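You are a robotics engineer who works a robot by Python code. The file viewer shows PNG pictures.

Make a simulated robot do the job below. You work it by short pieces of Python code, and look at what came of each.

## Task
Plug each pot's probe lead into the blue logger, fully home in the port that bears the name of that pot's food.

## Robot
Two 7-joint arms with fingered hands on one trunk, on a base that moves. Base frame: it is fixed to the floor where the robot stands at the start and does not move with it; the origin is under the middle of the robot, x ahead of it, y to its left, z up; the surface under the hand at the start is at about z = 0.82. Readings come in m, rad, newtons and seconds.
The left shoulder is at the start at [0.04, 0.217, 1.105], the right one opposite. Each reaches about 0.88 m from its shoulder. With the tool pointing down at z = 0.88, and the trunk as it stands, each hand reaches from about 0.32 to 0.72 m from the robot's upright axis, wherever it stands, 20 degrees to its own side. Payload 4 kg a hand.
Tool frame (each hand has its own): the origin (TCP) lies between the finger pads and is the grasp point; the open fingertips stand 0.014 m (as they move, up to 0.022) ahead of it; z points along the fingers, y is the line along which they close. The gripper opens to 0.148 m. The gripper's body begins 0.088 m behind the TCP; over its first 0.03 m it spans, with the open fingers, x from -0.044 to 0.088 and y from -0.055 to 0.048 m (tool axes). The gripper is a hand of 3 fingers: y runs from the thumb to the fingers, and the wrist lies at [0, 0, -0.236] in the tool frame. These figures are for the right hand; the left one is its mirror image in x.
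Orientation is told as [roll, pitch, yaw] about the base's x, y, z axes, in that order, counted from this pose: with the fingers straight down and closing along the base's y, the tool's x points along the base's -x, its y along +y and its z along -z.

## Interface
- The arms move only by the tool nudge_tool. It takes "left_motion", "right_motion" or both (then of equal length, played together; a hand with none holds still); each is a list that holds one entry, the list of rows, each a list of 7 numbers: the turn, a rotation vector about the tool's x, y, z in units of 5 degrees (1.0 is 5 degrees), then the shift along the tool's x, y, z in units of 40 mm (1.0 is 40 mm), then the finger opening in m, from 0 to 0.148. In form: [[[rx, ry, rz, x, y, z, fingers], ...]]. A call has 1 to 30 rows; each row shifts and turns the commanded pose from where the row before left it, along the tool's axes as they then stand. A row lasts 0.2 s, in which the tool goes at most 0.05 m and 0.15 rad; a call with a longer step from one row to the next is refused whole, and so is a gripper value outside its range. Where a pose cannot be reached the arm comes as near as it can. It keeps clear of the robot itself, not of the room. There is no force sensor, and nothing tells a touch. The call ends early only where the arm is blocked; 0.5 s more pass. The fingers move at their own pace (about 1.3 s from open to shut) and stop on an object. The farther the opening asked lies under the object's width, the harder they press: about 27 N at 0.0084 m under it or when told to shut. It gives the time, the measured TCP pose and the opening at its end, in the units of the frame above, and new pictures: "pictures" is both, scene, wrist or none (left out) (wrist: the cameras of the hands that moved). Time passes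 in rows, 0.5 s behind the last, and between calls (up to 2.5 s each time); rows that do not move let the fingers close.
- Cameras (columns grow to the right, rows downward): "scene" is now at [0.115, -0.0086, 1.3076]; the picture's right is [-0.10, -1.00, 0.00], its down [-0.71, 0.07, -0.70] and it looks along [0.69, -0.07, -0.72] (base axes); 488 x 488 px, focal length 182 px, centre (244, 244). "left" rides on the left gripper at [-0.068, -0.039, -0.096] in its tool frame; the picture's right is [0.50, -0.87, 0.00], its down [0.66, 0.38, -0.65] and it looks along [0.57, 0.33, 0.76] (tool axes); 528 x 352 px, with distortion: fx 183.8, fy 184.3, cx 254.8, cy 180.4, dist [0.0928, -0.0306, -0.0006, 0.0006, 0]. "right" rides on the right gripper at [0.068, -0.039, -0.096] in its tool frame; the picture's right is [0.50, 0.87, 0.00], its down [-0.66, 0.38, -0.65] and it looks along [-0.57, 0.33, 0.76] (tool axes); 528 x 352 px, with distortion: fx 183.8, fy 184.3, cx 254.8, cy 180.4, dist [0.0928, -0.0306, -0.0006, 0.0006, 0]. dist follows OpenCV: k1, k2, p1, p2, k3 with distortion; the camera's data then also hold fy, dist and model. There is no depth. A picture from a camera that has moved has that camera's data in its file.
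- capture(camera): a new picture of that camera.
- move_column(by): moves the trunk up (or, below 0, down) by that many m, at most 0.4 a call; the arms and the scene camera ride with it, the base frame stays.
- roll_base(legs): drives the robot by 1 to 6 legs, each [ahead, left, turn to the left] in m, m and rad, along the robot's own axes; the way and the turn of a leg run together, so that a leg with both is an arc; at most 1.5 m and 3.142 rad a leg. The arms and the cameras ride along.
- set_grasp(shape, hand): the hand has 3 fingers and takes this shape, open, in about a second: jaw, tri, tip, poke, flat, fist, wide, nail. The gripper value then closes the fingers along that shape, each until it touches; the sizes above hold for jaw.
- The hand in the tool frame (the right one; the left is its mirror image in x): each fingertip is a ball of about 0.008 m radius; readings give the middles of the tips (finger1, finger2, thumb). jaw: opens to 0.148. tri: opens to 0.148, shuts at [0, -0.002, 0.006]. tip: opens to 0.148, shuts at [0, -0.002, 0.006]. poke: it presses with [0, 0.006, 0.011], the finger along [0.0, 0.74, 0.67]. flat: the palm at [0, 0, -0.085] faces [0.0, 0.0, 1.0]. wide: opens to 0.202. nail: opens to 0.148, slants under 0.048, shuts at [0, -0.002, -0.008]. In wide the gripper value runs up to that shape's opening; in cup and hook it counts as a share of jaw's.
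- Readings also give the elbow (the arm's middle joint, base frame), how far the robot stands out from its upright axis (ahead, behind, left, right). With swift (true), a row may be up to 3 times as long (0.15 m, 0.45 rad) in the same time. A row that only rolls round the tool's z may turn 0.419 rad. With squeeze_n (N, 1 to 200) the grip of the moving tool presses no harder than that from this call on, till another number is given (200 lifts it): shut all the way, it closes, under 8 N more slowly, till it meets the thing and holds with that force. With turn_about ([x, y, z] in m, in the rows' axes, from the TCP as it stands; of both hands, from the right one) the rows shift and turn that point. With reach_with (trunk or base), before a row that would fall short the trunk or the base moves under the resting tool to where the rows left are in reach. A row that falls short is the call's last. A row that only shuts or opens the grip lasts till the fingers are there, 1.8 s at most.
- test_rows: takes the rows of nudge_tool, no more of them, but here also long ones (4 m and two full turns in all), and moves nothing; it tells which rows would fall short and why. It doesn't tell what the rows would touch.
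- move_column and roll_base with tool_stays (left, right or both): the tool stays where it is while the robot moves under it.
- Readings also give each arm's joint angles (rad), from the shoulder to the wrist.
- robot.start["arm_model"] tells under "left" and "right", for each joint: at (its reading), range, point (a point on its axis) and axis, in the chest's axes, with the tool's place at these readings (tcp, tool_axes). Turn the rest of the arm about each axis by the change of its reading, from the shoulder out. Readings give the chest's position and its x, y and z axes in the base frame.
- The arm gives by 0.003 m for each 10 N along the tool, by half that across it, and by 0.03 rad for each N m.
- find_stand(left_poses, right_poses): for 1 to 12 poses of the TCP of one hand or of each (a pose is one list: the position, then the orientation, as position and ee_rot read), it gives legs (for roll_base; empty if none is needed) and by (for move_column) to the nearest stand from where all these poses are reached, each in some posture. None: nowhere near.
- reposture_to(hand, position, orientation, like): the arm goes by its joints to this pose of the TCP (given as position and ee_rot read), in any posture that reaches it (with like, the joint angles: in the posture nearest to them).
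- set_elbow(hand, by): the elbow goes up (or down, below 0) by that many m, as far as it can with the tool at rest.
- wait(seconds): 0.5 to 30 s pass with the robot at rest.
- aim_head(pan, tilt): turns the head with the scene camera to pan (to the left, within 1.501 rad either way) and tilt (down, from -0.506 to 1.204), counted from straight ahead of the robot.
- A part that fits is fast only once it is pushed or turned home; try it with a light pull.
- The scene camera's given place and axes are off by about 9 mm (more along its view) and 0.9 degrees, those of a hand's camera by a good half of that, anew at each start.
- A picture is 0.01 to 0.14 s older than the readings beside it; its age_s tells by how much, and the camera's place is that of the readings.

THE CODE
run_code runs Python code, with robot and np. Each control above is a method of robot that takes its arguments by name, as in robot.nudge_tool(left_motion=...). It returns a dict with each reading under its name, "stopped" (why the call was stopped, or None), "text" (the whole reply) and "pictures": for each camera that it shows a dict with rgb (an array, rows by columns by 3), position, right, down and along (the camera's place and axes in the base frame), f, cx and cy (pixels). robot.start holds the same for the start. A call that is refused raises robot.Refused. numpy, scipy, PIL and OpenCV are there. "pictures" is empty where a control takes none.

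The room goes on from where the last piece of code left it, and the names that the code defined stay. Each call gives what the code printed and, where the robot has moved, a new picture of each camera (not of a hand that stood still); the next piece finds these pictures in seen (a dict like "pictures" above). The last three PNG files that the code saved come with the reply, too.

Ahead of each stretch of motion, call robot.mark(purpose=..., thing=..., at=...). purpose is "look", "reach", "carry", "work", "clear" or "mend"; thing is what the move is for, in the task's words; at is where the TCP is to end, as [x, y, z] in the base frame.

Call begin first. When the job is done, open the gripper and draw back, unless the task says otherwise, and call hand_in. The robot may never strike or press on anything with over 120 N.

Request:
begin()

```text
The code runs in /workdir/runs/start0.
clock: 0.0
left_position: [0.494, 0.1872, 1.1082]
left_ee_rot: [0.0, 0.002, -0.002]
left_grip_width: 0.1479
left_shape: jaw
left_fingertips: [[-0.0706, 0.0413, 0.0058], [0.0711, 0.0404, 0.0064], [0.0007, -0.0821, 0.0063]]
left_joint angles: [2.149, 0.581, -1.709, 1.527, -1.883, 2.213, -1.395]
left_elbow: [0.3112, 0.392, 1.2765]
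right_position: [0.3569, -0.1387, 1.1638]
right_ee_rot: [0.001, 0.002, -0.002]
right_grip_width: 0.1478
right_shape: jaw
right_fingertips: [[0.0708, 0.0409, 0.006], [-0.0709, 0.0409, 0.0063], [0.0008, -0.0814, 0.0059]]
right_joint angles: [2.164, 0.572, -1.33, 1.859, -1.855, 2.47, 2.084]
right_elbow: [0.3049, -0.3904, 1.2908]
trunk travel left (down, up): [-0.275, 0.231]
robot x, y, heading: [0.0004, -0.0013, -0.001]
stands out: [0.588, 0.276, 0.464, 0.458]
chest position: [0.0044, 0.0004, 1.1031]
chest axes: [[1.0, 0.0, -0.0043], [0.0, 1.0, -0.0001], [0.0043, 0.0001, 1.0]]
head pan, tilt: [-0.098, 0.796]
at 0 s; pictures: scene, right, left
```

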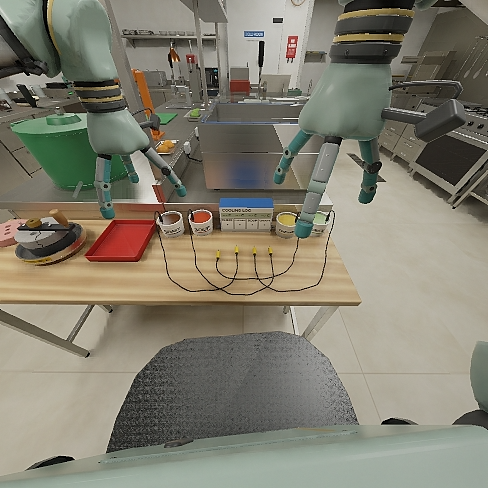

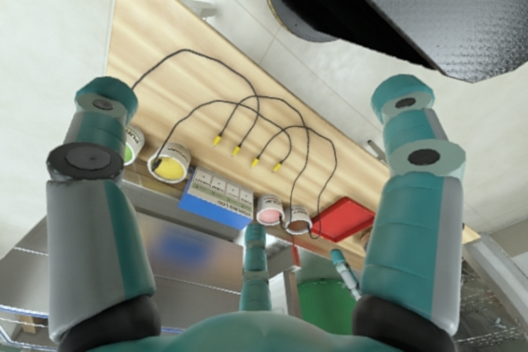

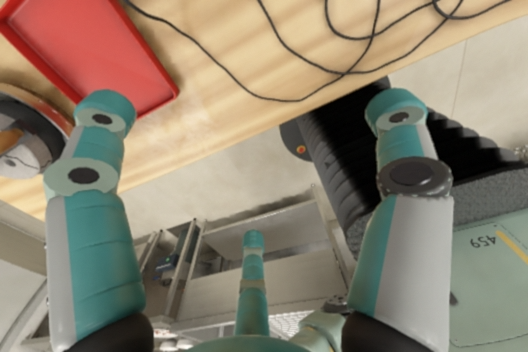

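```python
from PIL import Image
import cv2
print(robot.start.keys())
P=robot.start['pictures']
for k,v in P.items():
    print(k,{a:(b if a!='rgb' else b.shape) for a,b in v.items()})
def crop(pic,x0,y0,x1,y1,s,name):
    im=Image.fromarray(pic['rgb'] if isinstance(pic,dict) else pic).crop((x0,y0,x1,y1))
    im=im.resize((int((x1-x0)*s),int((y1-y0)*s)),Image.BICUBIC); im.save(name)
crop(P['scene'],140,180,350,310,6,'a.png')
crop(P['right'],100,30,380,260,4.5,'b.png')
print(robot.start['arm_model'])
print(robot.start['text'])
```

```text
dict_keys(['stopped', 'text', 'clock', 'left_position', 'left_ee_rot', 'left_grip_width', 'left_shape', 'left_fingertips', 'left_joint angles', 'left_elbow', 'right_position', 'right_ee_rot', 'right_grip_width', 'right_shape', 'right_fingertips', 'right_joint angles', 'right_elbow', 'trunk travel left (down, up)', 'robot x, y, heading', 'stands out', 'chest position', 'chest axes', 'head pan, tilt', 'pictures', 'arm_model'])
scene {'position': array([ 0.115 , -0.0086,  1.3076]), 'right': array([-9.790e-02, -9.952e-01,  5.000e-04]), 'down': array([-0.7135,  0.0698, -0.6972]), 'along': array([ 0.6938, -0.0686, -0.7169]), 'f': 182.4, 'cx': 244.0, 'cy': 244.0, 'age_s': 0.015, 'rgb': (488, 488, 3)}
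right {'position': array([ 0.2895, -0.1788,  1.2635]), 'right': array([-0.4969,  0.8678,  0.0028]), 'down': array([0.6579, 0.3746, 0.6533]), 'along': array([ 0.5659,  0.3265, -0.7571]), 'f': 183.8, 'cx': 254.8, 'cy': 180.4, 'fy': 184.3, 'dist': array([ 0.0928, -0.0306, -0.0006,  0.0006,  0.    ]), 'model': 'radial', 'age_s': 0.03, 'rgb': (352, 528, 3)}
left {'position': array([0.5622, 0.1476, 1.2034]), 'right': array([-4.997e-01, -8.662e-01,  8.000e-04]), 'down': array([-0.6549,  0.3784,  0.6542]), 'along': array([-0.567 ,  0.3264, -0.7562]), 'f': 183.8, 'cx': 254.8, 'cy': 180.4, 'fy': 184.3, 'dist': array([ 0.0928, -0.0306, -0.0006,  0.0006,  0.    ]), 'model': 'radial', 'age_s': 0.042, 'rgb': (352, 528, 3)}
{'left': {'at': [2.1478, 0.5805, -1.7085, 1.52751, -1.88373, 2.21325, -1.39382], 'range': [[-1.15192, 2.96706], [-0.40143, 2.56563], [-2.56563, 2.56563], [0.03491, 2.51327], [-2.86234, 2.86234], [-2.86234, 2.86234], [-3.00197, 3.00197]], 'point': [[0.0352, 0.1463, 0.001], [0.0352, 0.2164, 0.001], [0.1118, 0.2765, 0.0513], [0.3064, 0.3918, 0.1743], [0.3764, 0.3379, 0.2059], [0.482, 0.1861, 0.2443], [0.4824, 0.1861, 0.1893]], 'axis': [[0.0, -1.0, -0.0001], [-0.5492, -0.0001, 0.8357], [-0.6988, -0.5484, -0.4593], [0.4811, 0.1149, -0.8691], [-0.5591, 0.8038, -0.2032], [0.1485, 0.8523, 0.5015], [-0.0077, -0.0002, 1.0]], 'slides': [False, False, False, False, False, False, False], 'tcp': [0.4838, 0.1861, 0.0086], 'tool_axes': [[-1.0, -0.0002, -0.0077], [-0.0002, 1.0, 0.0002], [0.0077, 0.0002, -1.0]]}, 'right': {'at': [2.16403, 0.57264, -1.32907, 1.8593, -1.85546, 2.46947, 2.0848], 'range': [[-1.15192, 2.96706], [-0.40143, 2.56563], [-2.56563, 2.56563], [0.03491, 2.51327], [-2.86234, 2.86234], [-2.86234, 2.86234], [-3.00197, 3.00197]], 'point': [[0.0352, -0.1465, 0.001], [0.0352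, -0.2167, 0.001], [0.1114, -0.276, 0.0528], [0.298, -0.3901, 0.1885], [0.3287, -0.3155, 0.2365], [0.3457, -0.1386, 0.3005], [0.3461, -0.1385, 0.2455]], 'axis': [[0.0, -1.0, -0.0001], [0.5626, 0.0001, -0.8268], [0.6948, -0.5419, 0.4728], [-0.6534, -0.2012, 0.7297], [0.0903, 0.9364, 0.3391], [-0.4206, 0.7562, -0.5013], [0.0064, 0.0021, -1.0]], 'slides': [False, False, False, False, False, False, False], 'tcp': [0.3472, -0.1381, 0.0648], 'tool_axes': [[-1.0, 0.0026, -0.0064], [0.0026, 1.0, 0.0021], [0.0064, 0.0021, -1.0]]}}
clock: 0.0
left_position: [0.494, 0.1872, 1.1082]
left_ee_rot: [0.0, 0.002, -0.002]
left_grip_width: 0.1479
left_shape: jaw
left_fingertips: [[-0.0706, 0.0413, 0.0058], [0.0711, 0.0404, 0.0064], [0.0007, -0.0821, 0.0063]]
left_joint angles: [2.149, 0.581, -1.709, 1.527, -1.883, 2.213, -1.395]
left_elbow: [0.3112, 0.392, 1.2765]
right_position: [0.3569, -0.1387, 1.1638]
right_ee_rot: [0.001, 0.002, -0.002]
right_grip_width: 0.1478
right_shape: jaw
right_fingertips: [[0.0708, 0.0409, 0.006], [-0.0709, 0.0409, 0.0063], [0.0008, -0.0814, 0.0059]]
right_joint angles: [2.164, 0.572, -1.33, 1.859, -1.855, 2.47, 2.084]
right_elbow: [0.3049, -0.3904, 1.2908]
trunk travel left (down, up): [-0.275, 0.231]
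robot x, y, heading: [0.0004, -0.0013, -0.001]
stands out: [0.588, 0.276, 0.464, 0.458]
chest position: [0.0044, 0.0004, 1.1031]
chest axes: [[1.0, 0.0, -0.0043], [0.0, 1.0, -0.0001], [0.0043, 0.0001, 1.0]]
head pan, tilt: [-0.098, 0.796]
at 0 s; pictures: a.png, b.png
```

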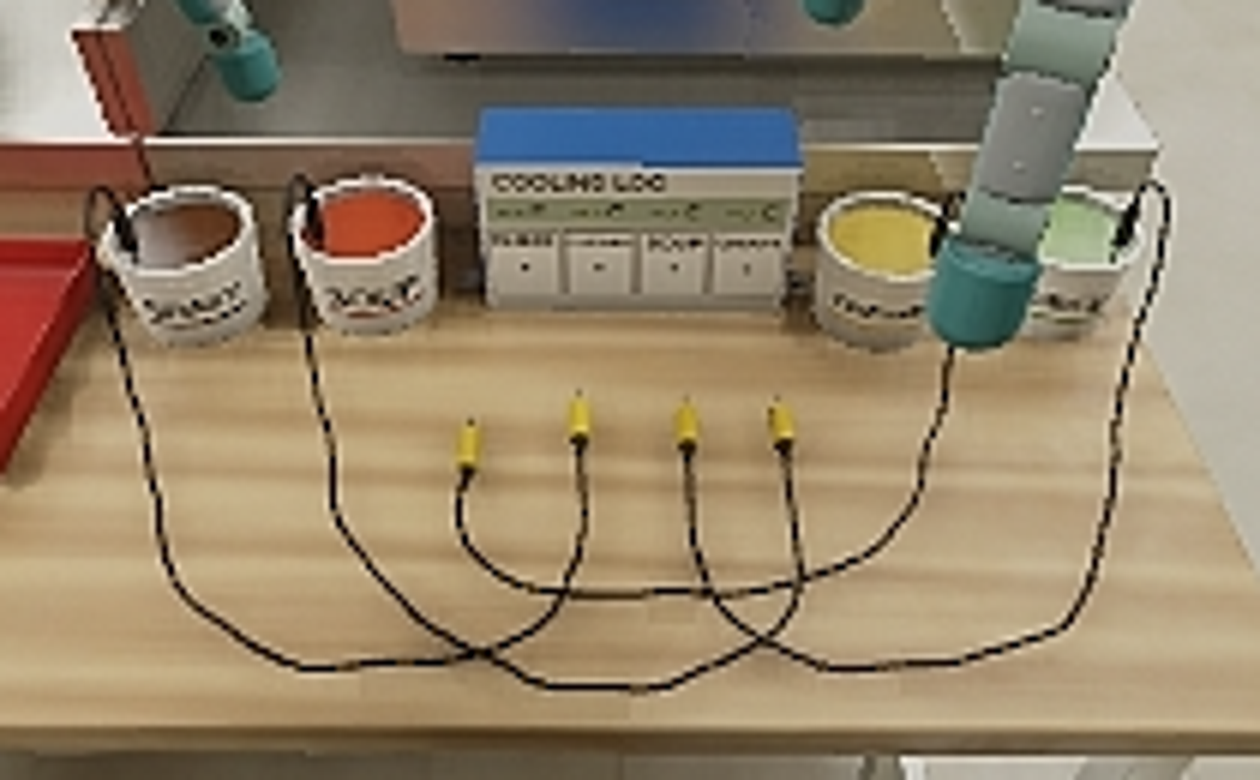

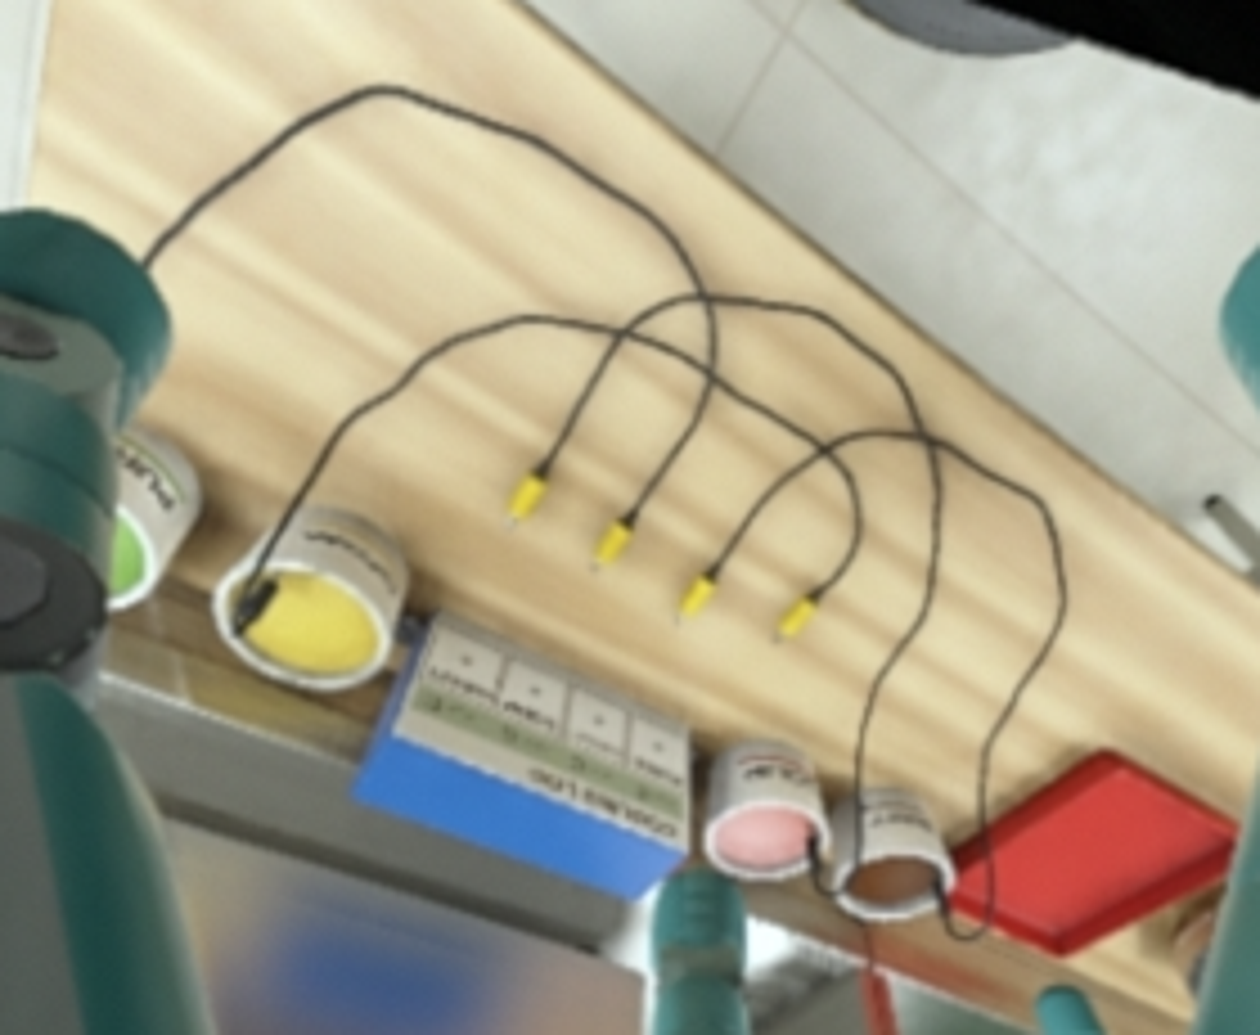

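```python
from scipy.spatial.transform import Rotation as Rot
np.set_printoptions(precision=4,suppress=True,linewidth=150)
def Kof(p): return np.array([[p['f'],0,p['cx']],[0,p.get('fy',p['f']),p['cy']],[0,0,1.]])
def Rof(p): return np.array([p['right'],p['down'],p['along']]).T
def ray(p,u,v):
    if 'dist' in p:
        x=cv2.undistortPointsIter(np.array([[[u,v]]],float),Kof(p),np.array(p['dist']),None,None,(cv2.TERM_CRITERIA_COUNT|cv2.TERM_CRITERIA_EPS,50,1e-9))[0,0]
    else: x=[(u-p['cx'])/p['f'],(v-p['cy'])/p['f']]
    d=Rof(p)@np.array([x[0],x[1],1.]); return np.array(p['position']),d/np.linalg.norm(d)
def onz(p,u,v,z):
    o,d=ray(p,u,v); return o+d*(z-o[2])/d[2]
def proj(p,X):
    X=np.atleast_2d(X); c=(X-p['position'])@Rof(p)
    uv,_=cv2.projectPoints(c.astype(float),np.zeros(3),np.zeros(3),Kof(p),np.array(p.get('dist',np.zeros(5))))
    return uv[:,0]
def tri(rays):
    A=np.zeros((3,3));b=np.zeros(3)
    for o,d in rays:
        M=np.eye(3)-np.outer(d,d);A+=M;b+=M@o
    X=np.linalg.solve(A,b)
    return X,[np.linalg.norm(np.cross(X-o,d)) for o,d in rays]
S=P['scene'];R_=P['right']
s=lambda x,y:(140+x/6,180+y/6)
r=lambda x,y:(100+x/4.5,30+y/4.5)
pairs={'p1':((469,445),(797,617)),'p2':((579,417),(698,596)),'p3':((686,424),(613,543)),'p4':((781,424),(527,497)),
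'h1':((525,267),(657,746)),'h2':((599,267),(598,719)),'h3':((674,268),(534,691)),'h4':((746,270),(466,660)),
'topFL':((475,164),(690,853)),'topFR':((803,167),(385,729)),'topBR':((795,110),(355,797)),'x':((480,655),(925,437))}
for k,(a,b) in pairs.items():
    print(k,tri([ray(S,*s(*a)),ray(R_,*r(*b))]), onz(S,*s(*a),0.825))
for u,v in [(0,303),(360,304),(330,205),(100,205)]:print(onz(S,u,v,0.82))
ims=[robot.capture(camera='scene')['pictures']['scene'] for i in range(8)]
av=np.mean([i['rgb'] for i in ims],0).astype(np.uint8)
crop(av,205,190,290,265,14,'a.png')
print(ims[0]['position'],ims[0]['along'])
```

```text
p1 (array([0.5368, 0.0395, 0.8301]), [np.float64(0.00012889858898595453), np.float64(0.00012889858898611922)]) [0.5415 0.0401 0.825 ]
p2 (array([ 0.5541, -0.0249,  0.8292]), [np.float64(0.0005499632090662191), np.float64(0.0005499632090659488)]) [ 0.5573 -0.0253  0.825 ]
p3 (array([ 0.5494, -0.0881,  0.8222]), [np.float64(0.0012389801858515162), np.float64(0.0012389801858513631)]) [ 0.5455 -0.0882  0.825 ]
p4 (array([ 0.5485, -0.1455,  0.8177]), [np.float64(0.001940633146453389), np.float64(0.0019406331464532636)]) [ 0.54   -0.1444  0.825 ]
h1 (array([0.6571, 0.0015, 0.8615]), [np.float64(0.0008599082839980252), np.float64(0.0008599082839978437)]) [0.7002 0.0019 0.825 ]
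h2 (array([ 0.6536, -0.0452,  0.8613]), [np.float64(0.0013675546420037446), np.float64(0.00136755464200369)]) [ 0.6952 -0.0487  0.825 ]
h3 (array([ 0.6508, -0.0923,  0.8603]), [np.float64(0.0025557441294554455), np.float64(0.002555744129455625)]) [ 0.6892 -0.0998  0.825 ]
h4 (array([ 0.6512, -0.1389,  0.8552]), [np.float64(0.003260987587075576), np.float64(0.0032609875870757902)]) [ 0.6822 -0.1485  0.825 ]
topFL (array([0.6522, 0.0252, 0.945 ]), [np.float64(0.0015321725015852775), np.float64(0.001532172501585014)]) [0.8266 0.0356 0.825 ]
topFR (array([ 0.6521, -0.1677,  0.9315]), [np.float64(0.00285558156876562), np.float64(0.002855581568765504)]) [ 0.7984 -0.2131  0.825 ]
topBR (array([ 0.6883, -0.1678,  0.9502]), [np.float64(0.004766082687416399), np.float64(0.004766082687416373)]) [ 0.8778 -0.2236  0.825 ]
x (array([0.4034, 0.0346, 0.8229]), [np.float64(0.0003279217495253524), np.float64(0.00032792174952535173)]) [0.4025 0.0346 0.825 ]
[0.4221 0.6559 0.82  ]
[ 0.3196 -0.3584  0.82  ]
[ 0.8024 -0.4835  0.82  ]
[0.9076 0.5939 0.82  ]
[ 0.115  -0.0086  1.3076] [ 0.6938 -0.0686 -0.7169]
at 0 s; pictures: a.png
```

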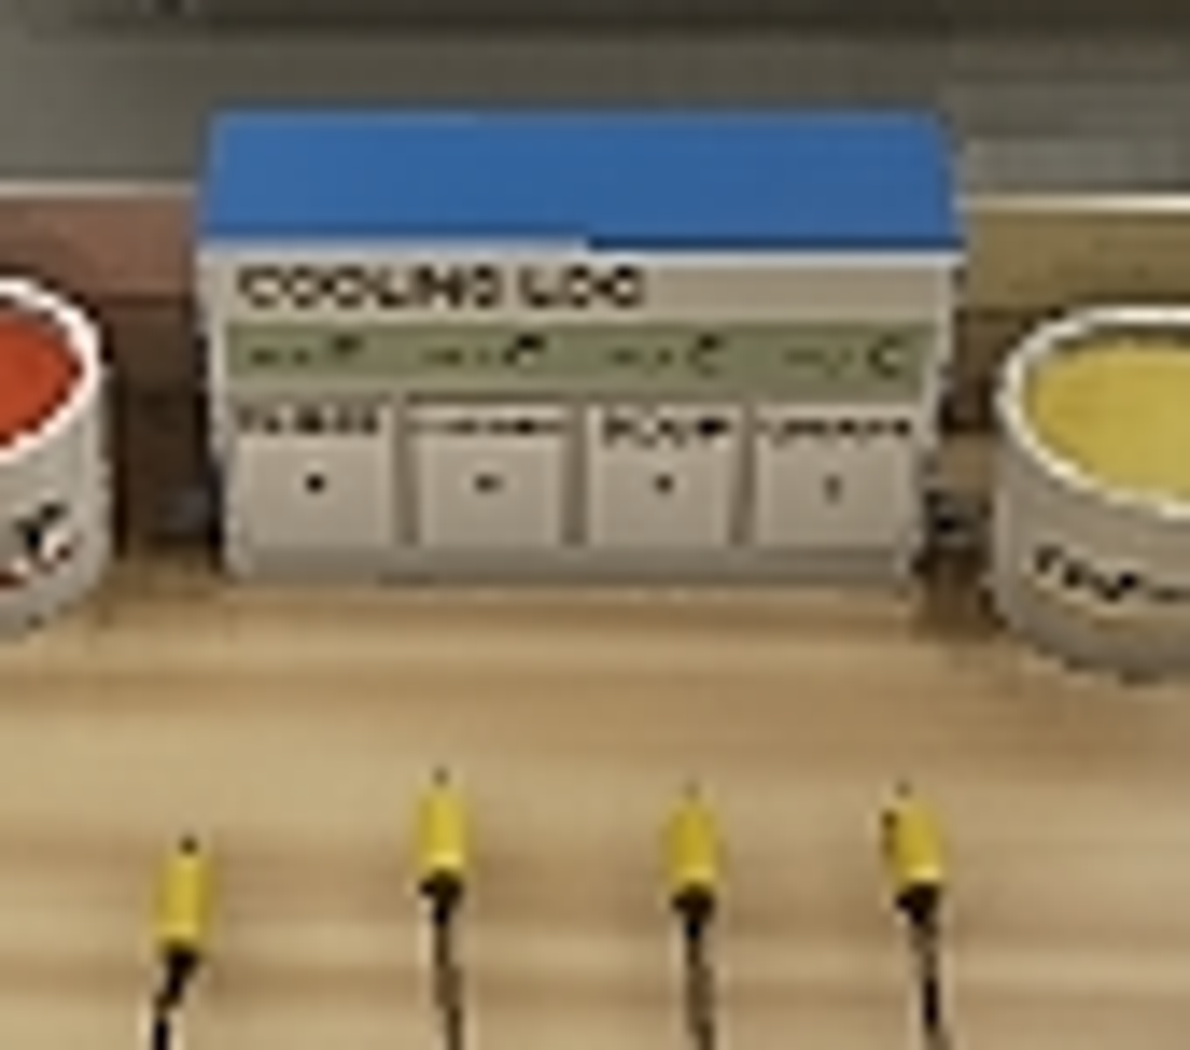

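```python
from scipy.spatial.transform import Slerp
R0=np.diag([-1.,1,-1])
def R_of(e): return Rot.from_euler('xyz',e).as_matrix()@R0
def e_of(R): return Rot.from_matrix(R@R0).as_euler('xyz')
def Rgrip(th,yaw=0):
    th=np.radians(th)
    z=np.array([np.sin(th),0,-np.cos(th)]);y=np.array([-np.cos(th),0,-np.sin(th)]);x=np.cross(y,z)
    return Rot.from_euler('z',yaw,degrees=True).as_matrix()@np.array([x,y,z]).T
st=robot.start
cmd={h:[np.array(st[h+'_position']),R_of(st[h+'_ee_rot']),0.148] for h in('left','right')}
def rows_from(start,poses):
    p,R=start[0],start[1];rows=[]
    for q,Q,g in poses:
        rv=Rot.from_matrix(R.T@Q).as_rotvec(); sh=R.T@(q-p)
        rows.append([*(np.degrees(rv)/5),*(sh/0.04),float(g)]); p,R=q,Q
    return [[float(x) for x in r_] for r_ in rows]
def interp(a,b,n,ease=True):
    sl=Slerp([0,1],Rot.from_matrix([a[1],b[1]]));out=[]
    for i in range(1,n+1):
        t=i/n
        if ease: t=0.5*t+0.5*(3*t*t-2*t**3)
        out.append([a[0]+(b[0]-a[0])*t,sl(t).as_matrix(),a[2]+(b[2]-a[2])*t])
    return out
for th in (45,55):
  poses=interp(cmd['right'],[np.array([0.46,-0.145,0.95]),Rgrip(th),0.04],16)
  for q in [[0.535,-0.145,0.835],[0.62,-0.092,0.865],[0.535,0.04,0.835],[0.625,0.0,0.865],[0.625,-0.14,0.865]]:
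    poses.append([np.array(q),Rgrip(th),0.03])
  print(robot.test_rows(right_motion=[rows_from(cmd['right'],poses)])['text'])
```

```text
right hand would fall short: row 15, 16, 17 (row 15: joint 4 at its end (1 is at the shoulder); short by 0.005 m and 0.035 rad; another posture of the arm reaches the last pose; with reach_with the robot looks for a place from which the rows are in reach)
right fingertips at the last pose, as now bent (base frame): [[0.6, -0.21, 0.834], [0.6, -0.068, 0.834], [0.687, -0.139, 0.921]]
right hand would fall short: row 12, 13, 14, 15, 16, 17, 18, 19, 21 (row 12: joint 4 at its end (1 is at the shoulder); short by 0.008 m and 0.07 rad; another posture of the arm reaches the last pose; with reach_with the robot looks for a place from which the rows are in reach)
right fingertips at the last pose, as now bent (base frame): [[0.606, -0.21, 0.83], [0.606, -0.068, 0.831], [0.676, -0.139, 0.931]]
at 0 s; pictures: scene
```

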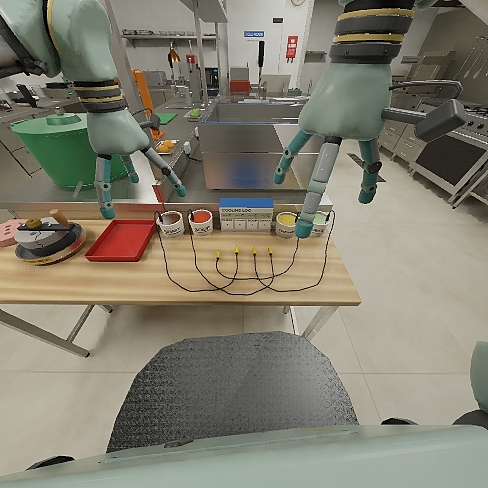

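```python
from scipy.optimize import least_squares
AM=robot.start['arm_model']
def fk(h,q,chest=None,full=False):
    m=AM[h];R=np.eye(3);t=np.zeros(3);pts=[]
    for i in range(7):
        pt=np.array(m['point'][i]);a=np.array(m['axis'][i]);a=a/np.linalg.norm(a)
        pts.append(R@pt+t)
        Ri=Rot.from_rotvec(a*(q[i]-m['at'][i])).as_matrix()
        t=t+R@(pt-Ri@pt);R=R@Ri
    cp=np.array(st['chest position']) if chest is None else chest; CA=np.array(st['chest axes']).T
    p=cp+CA@(R@np.array(m['tcp'])+t); Q=CA@R@np.array(m['tool_axes']).T
    if full: return p,Q,np.array([cp+CA@x for x in pts])
    return p,Q
print(fk('right',st['right_joint angles'],full=True))
def ik(h,p,R,q0,chest=None,w=0.003):
    rg=np.array(AM[h]['range']);q0=np.clip(q0,rg[:,0]+1e-3,rg[:,1]-1e-3)
    def f(q):
        a,A=fk(h,q,chest);return np.r_[(a-p),0.3*Rot.from_matrix(A@R.T).as_rotvec(),w*(q-q0)]
    s_=least_squares(f,q0,bounds=(rg[:,0],rg[:,1]));return s_.x,np.linalg.norm(s_.fun[:6])
for d in ([0,0,0],[0,0,0.12],[-0.1,0,0],[-0.15,0,0],[-0.1,0.1,0]):
  ch=np.array(st['chest position'])+d;q=np.array(st['right_joint angles']);print('d',d)
  poses=interp([cmd['right'][0]+d,cmd['right'][1],0],[np.array([0.47,-0.145,0.93]),Rgrip(48),0.04],8)
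  for x in [[0.535,-0.145,0.835],[0.62,-0.092,0.865],[0.535,0.04,0.835],[0.625,0.0,0.865],[0.625,-0.14,0.865]]:
    poses.append([np.array(x),Rgrip(48),0.03])
  for i,(p,R,g) in enumerate(poses):
    q,e=ik('right',p,R,q,ch)
    if i>=7: print(q,round(e,4),fk('right',q,ch,True)[2][3],fk('right',q,ch,True)[2][5])
```

```text
(array([ 0.3518, -0.1376,  1.1662]), array([[-1.    ,  0.002 ,  0.0007],
       [ 0.002 ,  1.    ,  0.001 ],
       [-0.0007,  0.001 , -1.    ]]), array([[ 0.0396, -0.1461,  1.104 ],
       [ 0.0396, -0.2163,  1.104 ],
       [ 0.1161, -0.2755,  1.1555],
       [ 0.3033, -0.3895,  1.2904],
       [ 0.3343, -0.3148,  1.3382],
       [ 0.3516, -0.1379,  1.4019],
       [ 0.3517, -0.1378,  1.3469]]))
d [0, 0, 0]
[ 2.2364  0.3618 -2.4456  2.5087 -2.8623  1.4389  1.9724] 0.0074 [ 0.3279 -0.3275  1.301 ] [ 0.2993 -0.1415  1.0945]
[ 2.0363  0.2537 -2.5656  2.1654 -2.8623  1.2074  2.0375] 0.0296 [ 0.3705 -0.2921  1.242 ] [ 0.3806 -0.1291  1.0153]
[ 2.0009  0.1788 -2.4988  1.8888 -2.7493  1.0609  1.9585] 0.0 [ 0.3792 -0.2635  1.2334] [ 0.4448 -0.092   1.0227]
[ 1.9452 -0.1815 -2.3913  1.9165 -2.6961  1.3492  2.0843] 0.0 [ 0.3785 -0.1302  1.2136] [0.3599 0.04   0.9927]
[ 1.9571 -0.0266 -2.4084  1.7155 -2.5798  1.0988  1.89  ] 0.0 [ 0.3857 -0.1864  1.2207] [0.4498 0.     1.0227]
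[ 2.0022  0.3082 -2.5206  1.916  -2.8092  1.0222  1.9176] 0.0 [ 0.3708 -0.3104  1.2296] [ 0.4499 -0.14    1.0227]
d [0, 0, 0.12]
[ 2.022   0.1428 -2.5656  2.3089 -2.8623  1.3718  2.1397] 0.0544 [ 0.378 -0.252  1.36 ] [ 0.3297 -0.107   1.1261]
[ 1.7472  0.1821 -2.5656  1.8973 -2.8623  1.1737  2.009 ] 0.0622 [ 0.4006 -0.2663  1.2628] [ 0.4085 -0.1093  1.0317]
[ 1.7421  0.094  -2.5656  1.6842 -2.8623  1.046   2.0529] 0.0155 [ 0.4037 -0.2342  1.2615] [ 0.4563 -0.0827  1.0327]
[ 1.6638 -0.2696 -2.5656  1.713  -2.8623  1.3407  2.2029] 0.001 [ 0.3881 -0.1032  1.2312] [0.3604 0.0408 0.9933]
[ 1.7083 -0.118  -2.5541  1.5484 -2.7697  1.0724  2.0817] 0.0 [ 0.4003 -0.1567  1.2487] [0.4498 0.     1.0227]
[ 1.752   0.2126 -2.5656  1.6912 -2.8623  0.9729  1.9945] 0.0245 [ 0.3987 -0.2773  1.2642] [ 0.4692 -0.1279  1.0388]
d [-0.1, 0, 0]
[ 1.8291  0.6217 -1.9652  2.1667 -2.8618  1.5577  1.3034] 0.0 [ 0.2452 -0.4064  1.1728] [ 0.2948 -0.145   1.0877]
[ 1.8577  0.3859 -2.3988  1.848  -2.8623  1.0857  1.7675] 0.001 [ 0.2777 -0.3349  1.1807] [ 0.3606 -0.1447  0.9935]
[ 1.8177  0.2191 -2.3063  1.4385 -2.5135  0.9055  1.5201] 0.0001 [ 0.2949 -0.2739  1.1728] [ 0.4448 -0.092   1.0227]
[ 1.7964 -0.0641 -2.2899  1.5528 -2.623   1.2002  1.7331] 0.0 [ 0.2978 -0.1703  1.1659] [0.3599 0.04   0.9927]
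[ 1.7623  0.0105 -2.2448  1.2434 -2.4131  0.9764  1.4368] 0.0001 [ 0.3019 -0.1966  1.1552] [0.4498 0.     1.0227]
[ 1.8086  0.3335 -2.2882  1.4614 -2.5367  0.8658  1.4642] 0.0 [ 0.2869 -0.3144  1.1679] [ 0.4498 -0.14    1.0227]
d [-0.15, 0, 0]
[ 1.7841  0.5969 -1.9192  1.9716 -2.7859  1.4362  1.2132] 0.0 [ 0.2025 -0.3982  1.1613] [ 0.2948 -0.145   1.0877]
[ 1.5582  0.5053 -1.9182  1.6328 -2.8472  1.1958  1.2324] 0.0 [ 0.2227 -0.3683  1.0896] [ 0.3598 -0.145   0.9927]
[ 1.5463  0.2581 -1.8229  1.1476 -2.5889  1.054   0.9868] 0.0001 [ 0.2499 -0.2814  1.0877] [ 0.4447 -0.092   1.0227]
[ 1.5359  0.0423 -1.9012  1.323  -2.8012  1.3428  1.2569] 0.0 [ 0.2551 -0.2033  1.0815] [0.3599 0.04   0.9927]
[ 1.5129  0.0145 -1.7843  0.904  -2.5775  1.0921  0.9416] 0.0001 [ 0.2542 -0.1922  1.0765] [0.4497 0.     1.0227]
[ 1.5289  0.3564 -1.7825  1.1709 -2.5751  1.0137  0.9188] 0.0 [ 0.2416 -0.3162  1.0829] [ 0.4498 -0.1399  1.0227]
d [-0.1, 0.1, 0]
[ 1.7934  0.9272 -1.922   2.1895 -2.8209  1.3952  1.1156] 0.0 [ 0.1777 -0.3915  1.1473] [ 0.2948 -0.1449  1.0877]
[ 1.7379  0.742  -2.1872  1.8593 -2.8623  1.0311  1.4054] 0.0049 [ 0.2243 -0.345   1.1344] [ 0.3637 -0.1459  0.9967]
[ 1.727   0.516  -2.1172  1.5141 -2.609   0.9289  1.2717] 0.0 [ 0.2684 -0.2742  1.14  ] [ 0.4448 -0.092   1.0227]
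[ 1.7036  0.2771 -2.1381  1.7558 -2.8597  1.3221  1.5443] 0.0 [ 0.2968 -0.1918  1.1354] [0.3599 0.04   0.9927]
[ 1.6947  0.3135 -2.0695  1.4222 -2.6094  1.0471  1.2908] 0.0001 [ 0.2942 -0.2038  1.1337] [0.4498 0.     1.0227]
[ 1.7162  0.6084 -2.1022  1.4884 -2.5632  0.8495  1.1863] 0.0 [ 0.253  -0.3038  1.1345] [ 0.4498 -0.1399  1.0227]
at 0 s; pictures: none, as the robot has not moved
```

```python
rng=np.random.default_rng(0)
rg=np.array(AM['right']['range'])
def margin(q): return np.min(np.minimum(q-rg[:,0],rg[:,1]-q))
import time;t0=time.time()
for d in ([0,0,0],[-0.12,0,0],[-0.12,0,-0.08]):
  ch=np.array(st['chest position'])+d;print('d',d)
  sols=[]
  for k in range(40):
    q0=rng.uniform(rg[:,0]+.3,rg[:,1]-.3)
    q,e=ik('right',np.array([0.535,-0.1,0.835]),Rgrip(48),q0,ch,w=0.001)
    if e<1e-3: sols.append((margin(q),q,fk('right',q,ch,True)[2][3]))
  sols.sort(key=lambda a:-a[0])
  for m,q,el in sols[:14]: print(round(m,2),q.round(2),el.round(2))
print(time.time()-t0)
print(robot.find_stand(right_poses=[[*x,*e_of(Rgrip(48))] for x in [[0.47,-0.145,0.93],[0.535,-0.145,0.835],[0.62,-0.092,0.865],[0.535,0.04,0.835],[0.625,0.0,0.865],[0.625,-0.14,0.865]]])['text'])
```

```text
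d [0, 0, 0]
0.33 [ 0.44  0.06 -0.5   2.18  0.68 -2.27 -1.87] [ 0.22 -0.23  0.79]
0.33 [ 0.41 -0.   -0.44  2.18  2.16  2.24 -0.44] [ 0.21 -0.2   0.78]
0.33 [ 0.56  0.23 -0.68  2.18  0.84 -2.3  -1.59] [ 0.25 -0.28  0.81]
0.08 [ 1.1   0.53 -1.4   2.18  2.78  2.08  0.75] [ 0.34 -0.38  0.96]
0.0 [ 0.3  -0.4  -0.11  2.18  0.27 -2.01 -2.62] [ 0.17 -0.07  0.79]
0.0 [ 0.3  -0.4  -0.1   2.18  2.08  2.01 -0.81] [ 0.17 -0.07  0.79]
0.0 [ 0.3  -0.4  -0.1   2.18  2.08  2.01 -0.81] [ 0.17 -0.07  0.79]
0.0 [ 1.21  0.54 -1.54  2.18  2.86  2.02  0.9 ] [ 0.35 -0.38  0.99]
0.0 [ 1.21  0.54 -1.54  2.18  2.86  2.02  0.9 ] [ 0.35 -0.38  0.99]
d [-0.12, 0, 0]
0.74 [ 1.5   0.45 -1.83  1.73  0.98 -1.41 -1.14] [ 0.26 -0.35  1.07]
0.69 [ 0.84  0.29 -0.82  1.73  0.77 -1.83 -1.74] [ 0.2  -0.3   0.88]
0.62 [ 0.77  0.21 -0.69  1.73  0.71 -1.86 -1.85] [ 0.19 -0.28  0.86]
0.53 [ 0.71  0.13 -0.55  1.73  0.64 -1.88 -1.98] [ 0.18 -0.25  0.84]
0.51 [ 1.65  0.4  -2.06  1.73  0.98 -1.27 -1.01] [ 0.27 -0.33  1.12]
0.37 [ 1.73  0.35 -2.2   1.73  0.97 -1.19 -0.93] [ 0.27 -0.32  1.14]
0.29 [ 0.7   0.11 -0.53  1.73  2.57  1.88 -0.06] [ 0.17 -0.24  0.84]
0.29 [ 0.6  -0.11 -0.25  1.72  2.39  1.85 -0.35] [ 0.15 -0.17  0.82]
0.13 [ 0.81  0.26 -0.77  1.73  2.73  1.84  0.2 ] [ 0.19 -0.29  0.87]
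0.0 [ 1.93  0.14 -2.57  1.72 -2.74  0.92  2.01] [ 0.27 -0.25  1.21]
0.0 [ 1.93  0.14 -2.57  1.73  0.89 -0.93 -0.65] [ 0.27 -0.25  1.21]
0.0 [ 0.93  0.36 -0.97  1.73  2.86  1.79  0.41] [ 0.21 -0.32  0.91]
0.0 [ 1.66  0.39 -2.08  1.72 -2.86  1.26  1.44] [ 0.27 -0.33  1.12]
0.0 [ 1.66  0.39 -2.08  1.73 -2.86  1.26  1.45] [ 0.27 -0.33  1.12]
d [-0.12, 0, -0.08]
0.73 [ 1.06  0.34 -0.91  1.78  1.05 -2.01 -1.55] [ 0.24 -0.32  0.87]
0.73 [ 1.21  0.43 -1.15  1.78  1.11 -1.88 -1.42] [ 0.25 -0.34  0.91]
0.73 [ 1.19  0.42 -1.12  1.78  1.11 -1.9  -1.44] [ 0.24 -0.34  0.91]
0.73 [ 1.23  0.43 -1.17  1.78  1.12 -1.87 -1.41] [ 0.25 -0.34  0.92]
0.61 [ 1.76  0.44 -1.95  1.78  1.17 -1.36 -1.12] [ 0.26 -0.35  1.08]
0.27 [ 0.76 -0.13 -0.24  1.78  0.59 -2.15 -2.19] [ 0.19 -0.16  0.78]
0.23 [ 1.92  0.36 -2.19  1.78 -2.63  1.17  1.48] [ 0.26 -0.32  1.13]
0.19 [ 0.74 -0.21 -0.15  1.78  2.19  2.11 -0.63] [ 0.18 -0.13  0.78]
0.17 [ 2.04  0.26 -2.4   1.78 -2.56  1.    1.7 ] [ 0.25 -0.29  1.17]
0.12 [ 2.06  0.23 -2.45  1.78  1.1  -0.95 -0.88] [ 0.25 -0.28  1.17]
0.08 [ 1.7   0.46 -1.86  1.78 -2.78  1.42  1.18] [ 0.26 -0.35  1.06]
0.03 [ 0.73 -0.37  0.02  1.78  2.1   2.02 -0.77] [ 0.17 -0.08  0.79]
0.0 [ 0.73 -0.4   0.05  1.78  2.09  2.01 -0.79] [ 0.17 -0.08  0.79]
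0.0 [ 2.13  0.15 -2.57  1.78  1.05 -0.84 -0.79] [ 0.24 -0.25  1.19]
16.81351399421692
legs: []
by: 0.1
at 0 s; pictures: scene
```

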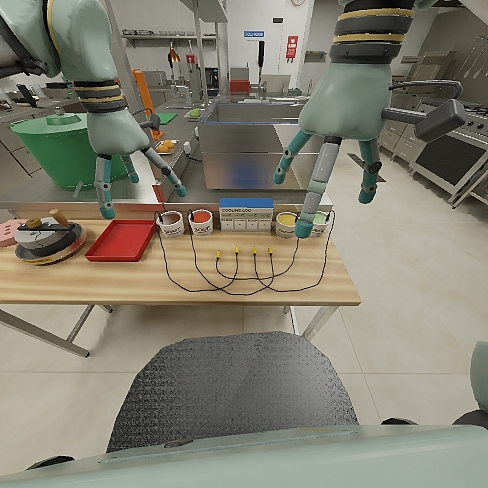

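```python
crop(P['left'],130,150,400,352,4,'a.png')
for uv in [(205,245),(150,235),(315,190),(330,235),(250,215),(215,305)]: print(uv,onz(P['left'],*uv,0))
from scipy.optimize import minimize
def best(p,R,ch,q0):
    def con(x):
        a,A=fk('right',x[:7],ch);return np.r_[(a-p),0.3*Rot.from_matrix(A@R.T).as_rotvec()]
    cons=[{'type':'eq','fun':con},{'type':'ineq','fun':lambda x:np.r_[x[:7]-rg[:,0]-x[7],rg[:,1]-x[:7]-x[7]]}]
    s_=minimize(lambda x:-x[7],np.r_[q0,0],constraints=cons,method='SLSQP',options={'maxiter':40})
    return s_.x[:7],s_.x[7]
q0=np.array([1.92,0.36,-2.19,1.78,-2.63,1.17,1.48])
keys=[[0.49,-0.145,0.89],[0.535,-0.145,0.835],[0.535,0.04,0.835],[0.625,0.0,0.865],[0.625,-0.14,0.865]]
for d in ([0,0,-0.12],[0,0,-0.2],[-0.06,0,-0.12],[-0.06,0,-0.2],[-0.1,0,-0.12],[-0.1,0,-0.2],[-0.14,0,-0.12]):
  ch=np.array(st['chest position'])+d
  o=[best(np.array(k),Rgrip(47),ch,q0) for k in keys]
  print(d,[round(float(m),2) for q,m in o],o[1][0].round(2))
```

```text
(205, 245) [-0.934   1.7083 -0.    ]
(150, 235) [-0.4515  2.0842  0.    ]
(315, 190) [-0.709   0.2561  0.    ]
(330, 235) [-1.4733  0.3374  0.    ]
(250, 215) [-0.7225  0.9447  0.    ]
(215, 305) [-2.6913  2.9067  0.    ]
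[0, 0, -0.12] [0.09, 0.17, 0.39, 0.46, 0.38] [ 2.24  0.44 -2.39  2.29 -2.69  1.25  1.77]
[0, 0, -0.2] [0.19, 0.27, 0.48, 0.58, 0.55] [ 2.3   0.57 -2.16  2.24 -2.44  1.35  1.43]
[-0.06, 0, -0.12] [0.31, 0.26, 0.42, 0.52, 0.47] [ 2.13  0.48 -2.3   2.06 -2.6   1.17  1.57]
[-0.06, 0, -0.2] [0.4, 0.46, 0.49, 0.55, 0.6] [ 2.2   0.55 -2.11  2.02 -2.4   1.29  1.27]
[-0.1, 0, -0.12] [0.4, 0.33, 0.43, 0.5, 0.53] [ 2.06  0.48 -2.24  1.9  -2.54  1.13  1.44]
[-0.1, 0, -0.2] [0.54, 0.5, 0.48, 0.51, 0.64] [ 2.13  0.53 -2.07  1.86 -2.37  1.25  1.16]
[-0.14, 0, -0.12] [0.44, 0.4, 0.43, 0.45, 0.61] [ 1.98  0.46 -2.17  1.73 -2.47  1.08  1.3 ]
at 0 s; pictures: a.png
```

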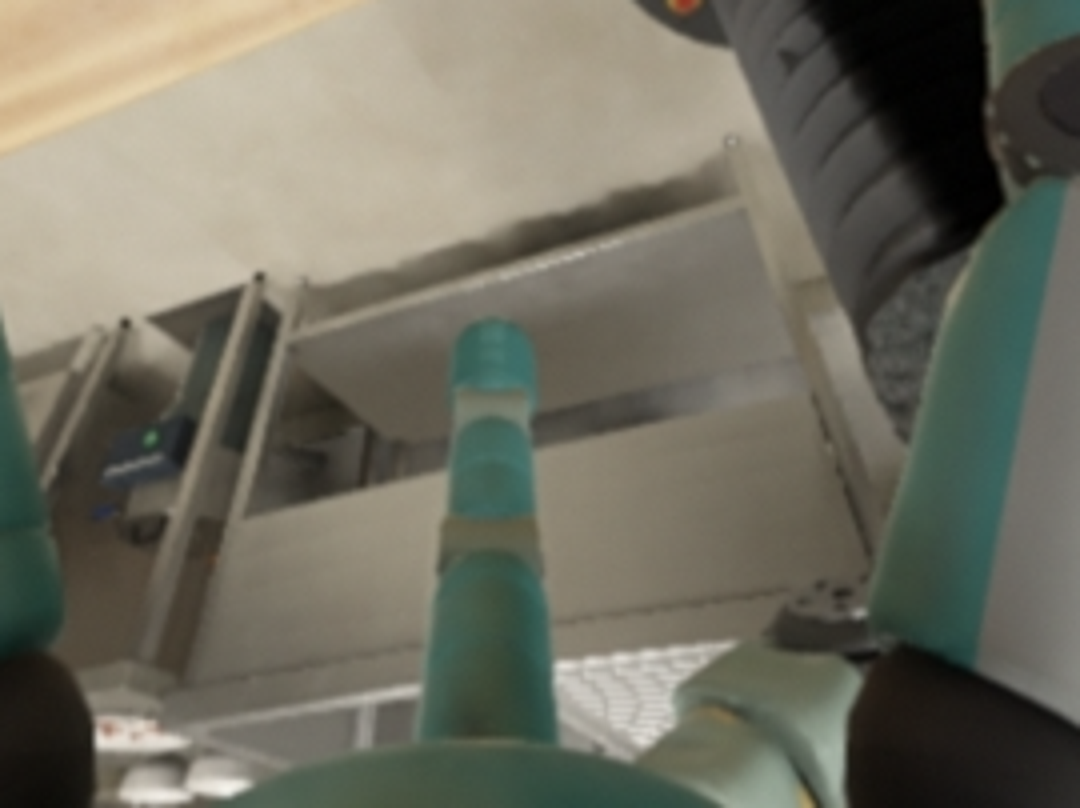

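```python
for d in ([0,0,-0.2],[-0.06,0,-0.17],[-0.09,0,-0.17],[-0.09,0,-0.12]):
  d=np.array(d)
  for th in (47,55):
    poses=interp(cmd['right'],[np.array([0.48,-0.145,0.92])-d,Rgrip(th),0.04],14)
    for q in [[0.535,-0.145,0.835],[0.535,-0.145,0.865],[0.62,-0.092,0.865],[0.56,-0.09,0.89],[0.535,-0.09,0.835],[0.625,0.0,0.865],[0.56,0,0.89],[0.535,-0.025,0.835],[0.625,-0.14,0.865],[0.56,-0.14,0.89],[0.525,0.04,0.835],[0.625,-0.045,0.865]]:
        poses.append([np.array(q)-d,Rgrip(th),0.03])
    print(d,th,robot.test_rows(right_motion=[rows_from(cmd['right'],poses)])['text'].split('\n')[0])
```

```text
[ 0.   0.  -0.2] 47 every row is in reach
[ 0.   0.  -0.2] 55 every row is in reach
[-0.06  0.   -0.17] 47 every row is in reach
[-0.06  0.   -0.17] 55 every row is in reach
[-0.09  0.   -0.17] 47 every row is in reach
[-0.09  0.   -0.17] 55 every row is in reach
[-0.09  0.   -0.12] 47 every row is in reach
[-0.09  0.   -0.12] 55 every row is in reach
at 0 s; pictures: scene
```

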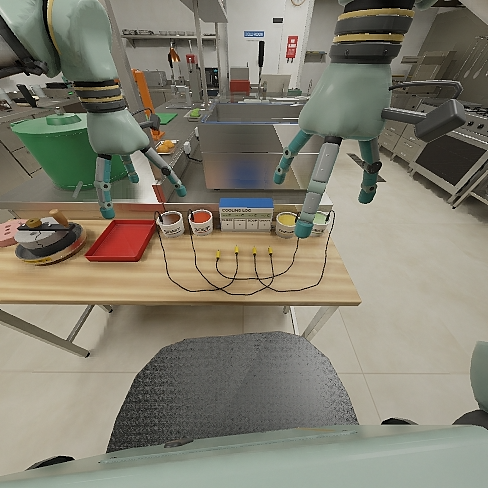

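```python
robot.mark(purpose='reach',thing="soup pot's probe lead plug",at=[0.297,-0.139,0.994])
a=robot.roll_base(legs=[[-0.06,0,0]])
S1=a['pictures']['scene']
b=robot.move_column(by=-0.17)
print(b['text'])
S2=robot.capture(camera='scene')['pictures']['scene']
R2=robot.capture(camera='right')['pictures']['right']
c=proj(S2,[0.6,-0.06,0.85])[0];print(c)
crop(S2,int(c[0]-100),int(c[1]-50),int(c[0]+100),int(c[1]+70),6,'a.png')
crop(R2,100,30,400,300,4,'b.png')
```

```text
clock: 4.6
left_position: [0.4325, 0.1863, 0.937]
left_ee_rot: [-0.001, 0.002, 0.002]
left_grip_width: 0.1479
left_shape: jaw
left_fingertips: [[-0.0706, 0.0413, 0.0058], [0.0711, 0.0404, 0.0064], [0.0007, -0.0821, 0.0063]]
left_joint angles: [2.15, 0.578, -1.714, 1.522, -1.88, 2.21, -1.396]
left_elbow: [0.2515, 0.3918, 1.1074]
right_position: [0.2969, -0.1375, 0.9944]
right_ee_rot: [0.004, 0.002, -0.002]
right_grip_width: 0.1478
right_shape: jaw
right_fingertips: [[0.0708, 0.0409, 0.006], [-0.0709, 0.0409, 0.0063], [0.0008, -0.0814, 0.0059]]
right_joint angles: [2.161, 0.571, -1.33, 1.855, -1.861, 2.471, 2.08]
right_elbow: [0.2414, -0.3871, 1.1218]
trunk travel left (down, up): [-0.105, 0.401]
robot x, y, heading: [-0.0605, 0.0001, 0.006]
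stands out: [0.588, 0.276, 0.463, 0.458]
chest position: [-0.0574, -0.001, 0.9347]
chest axes: [[1.0, 0.0, -0.0043], [0.0, 1.0, -0.0001], [0.0043, 0.0001, 1.0]]
head pan, tilt: [-0.098, 0.796]
[243.2161 184.1584]
at 5 s; pictures: scene, right, left, a.png, b.png
```

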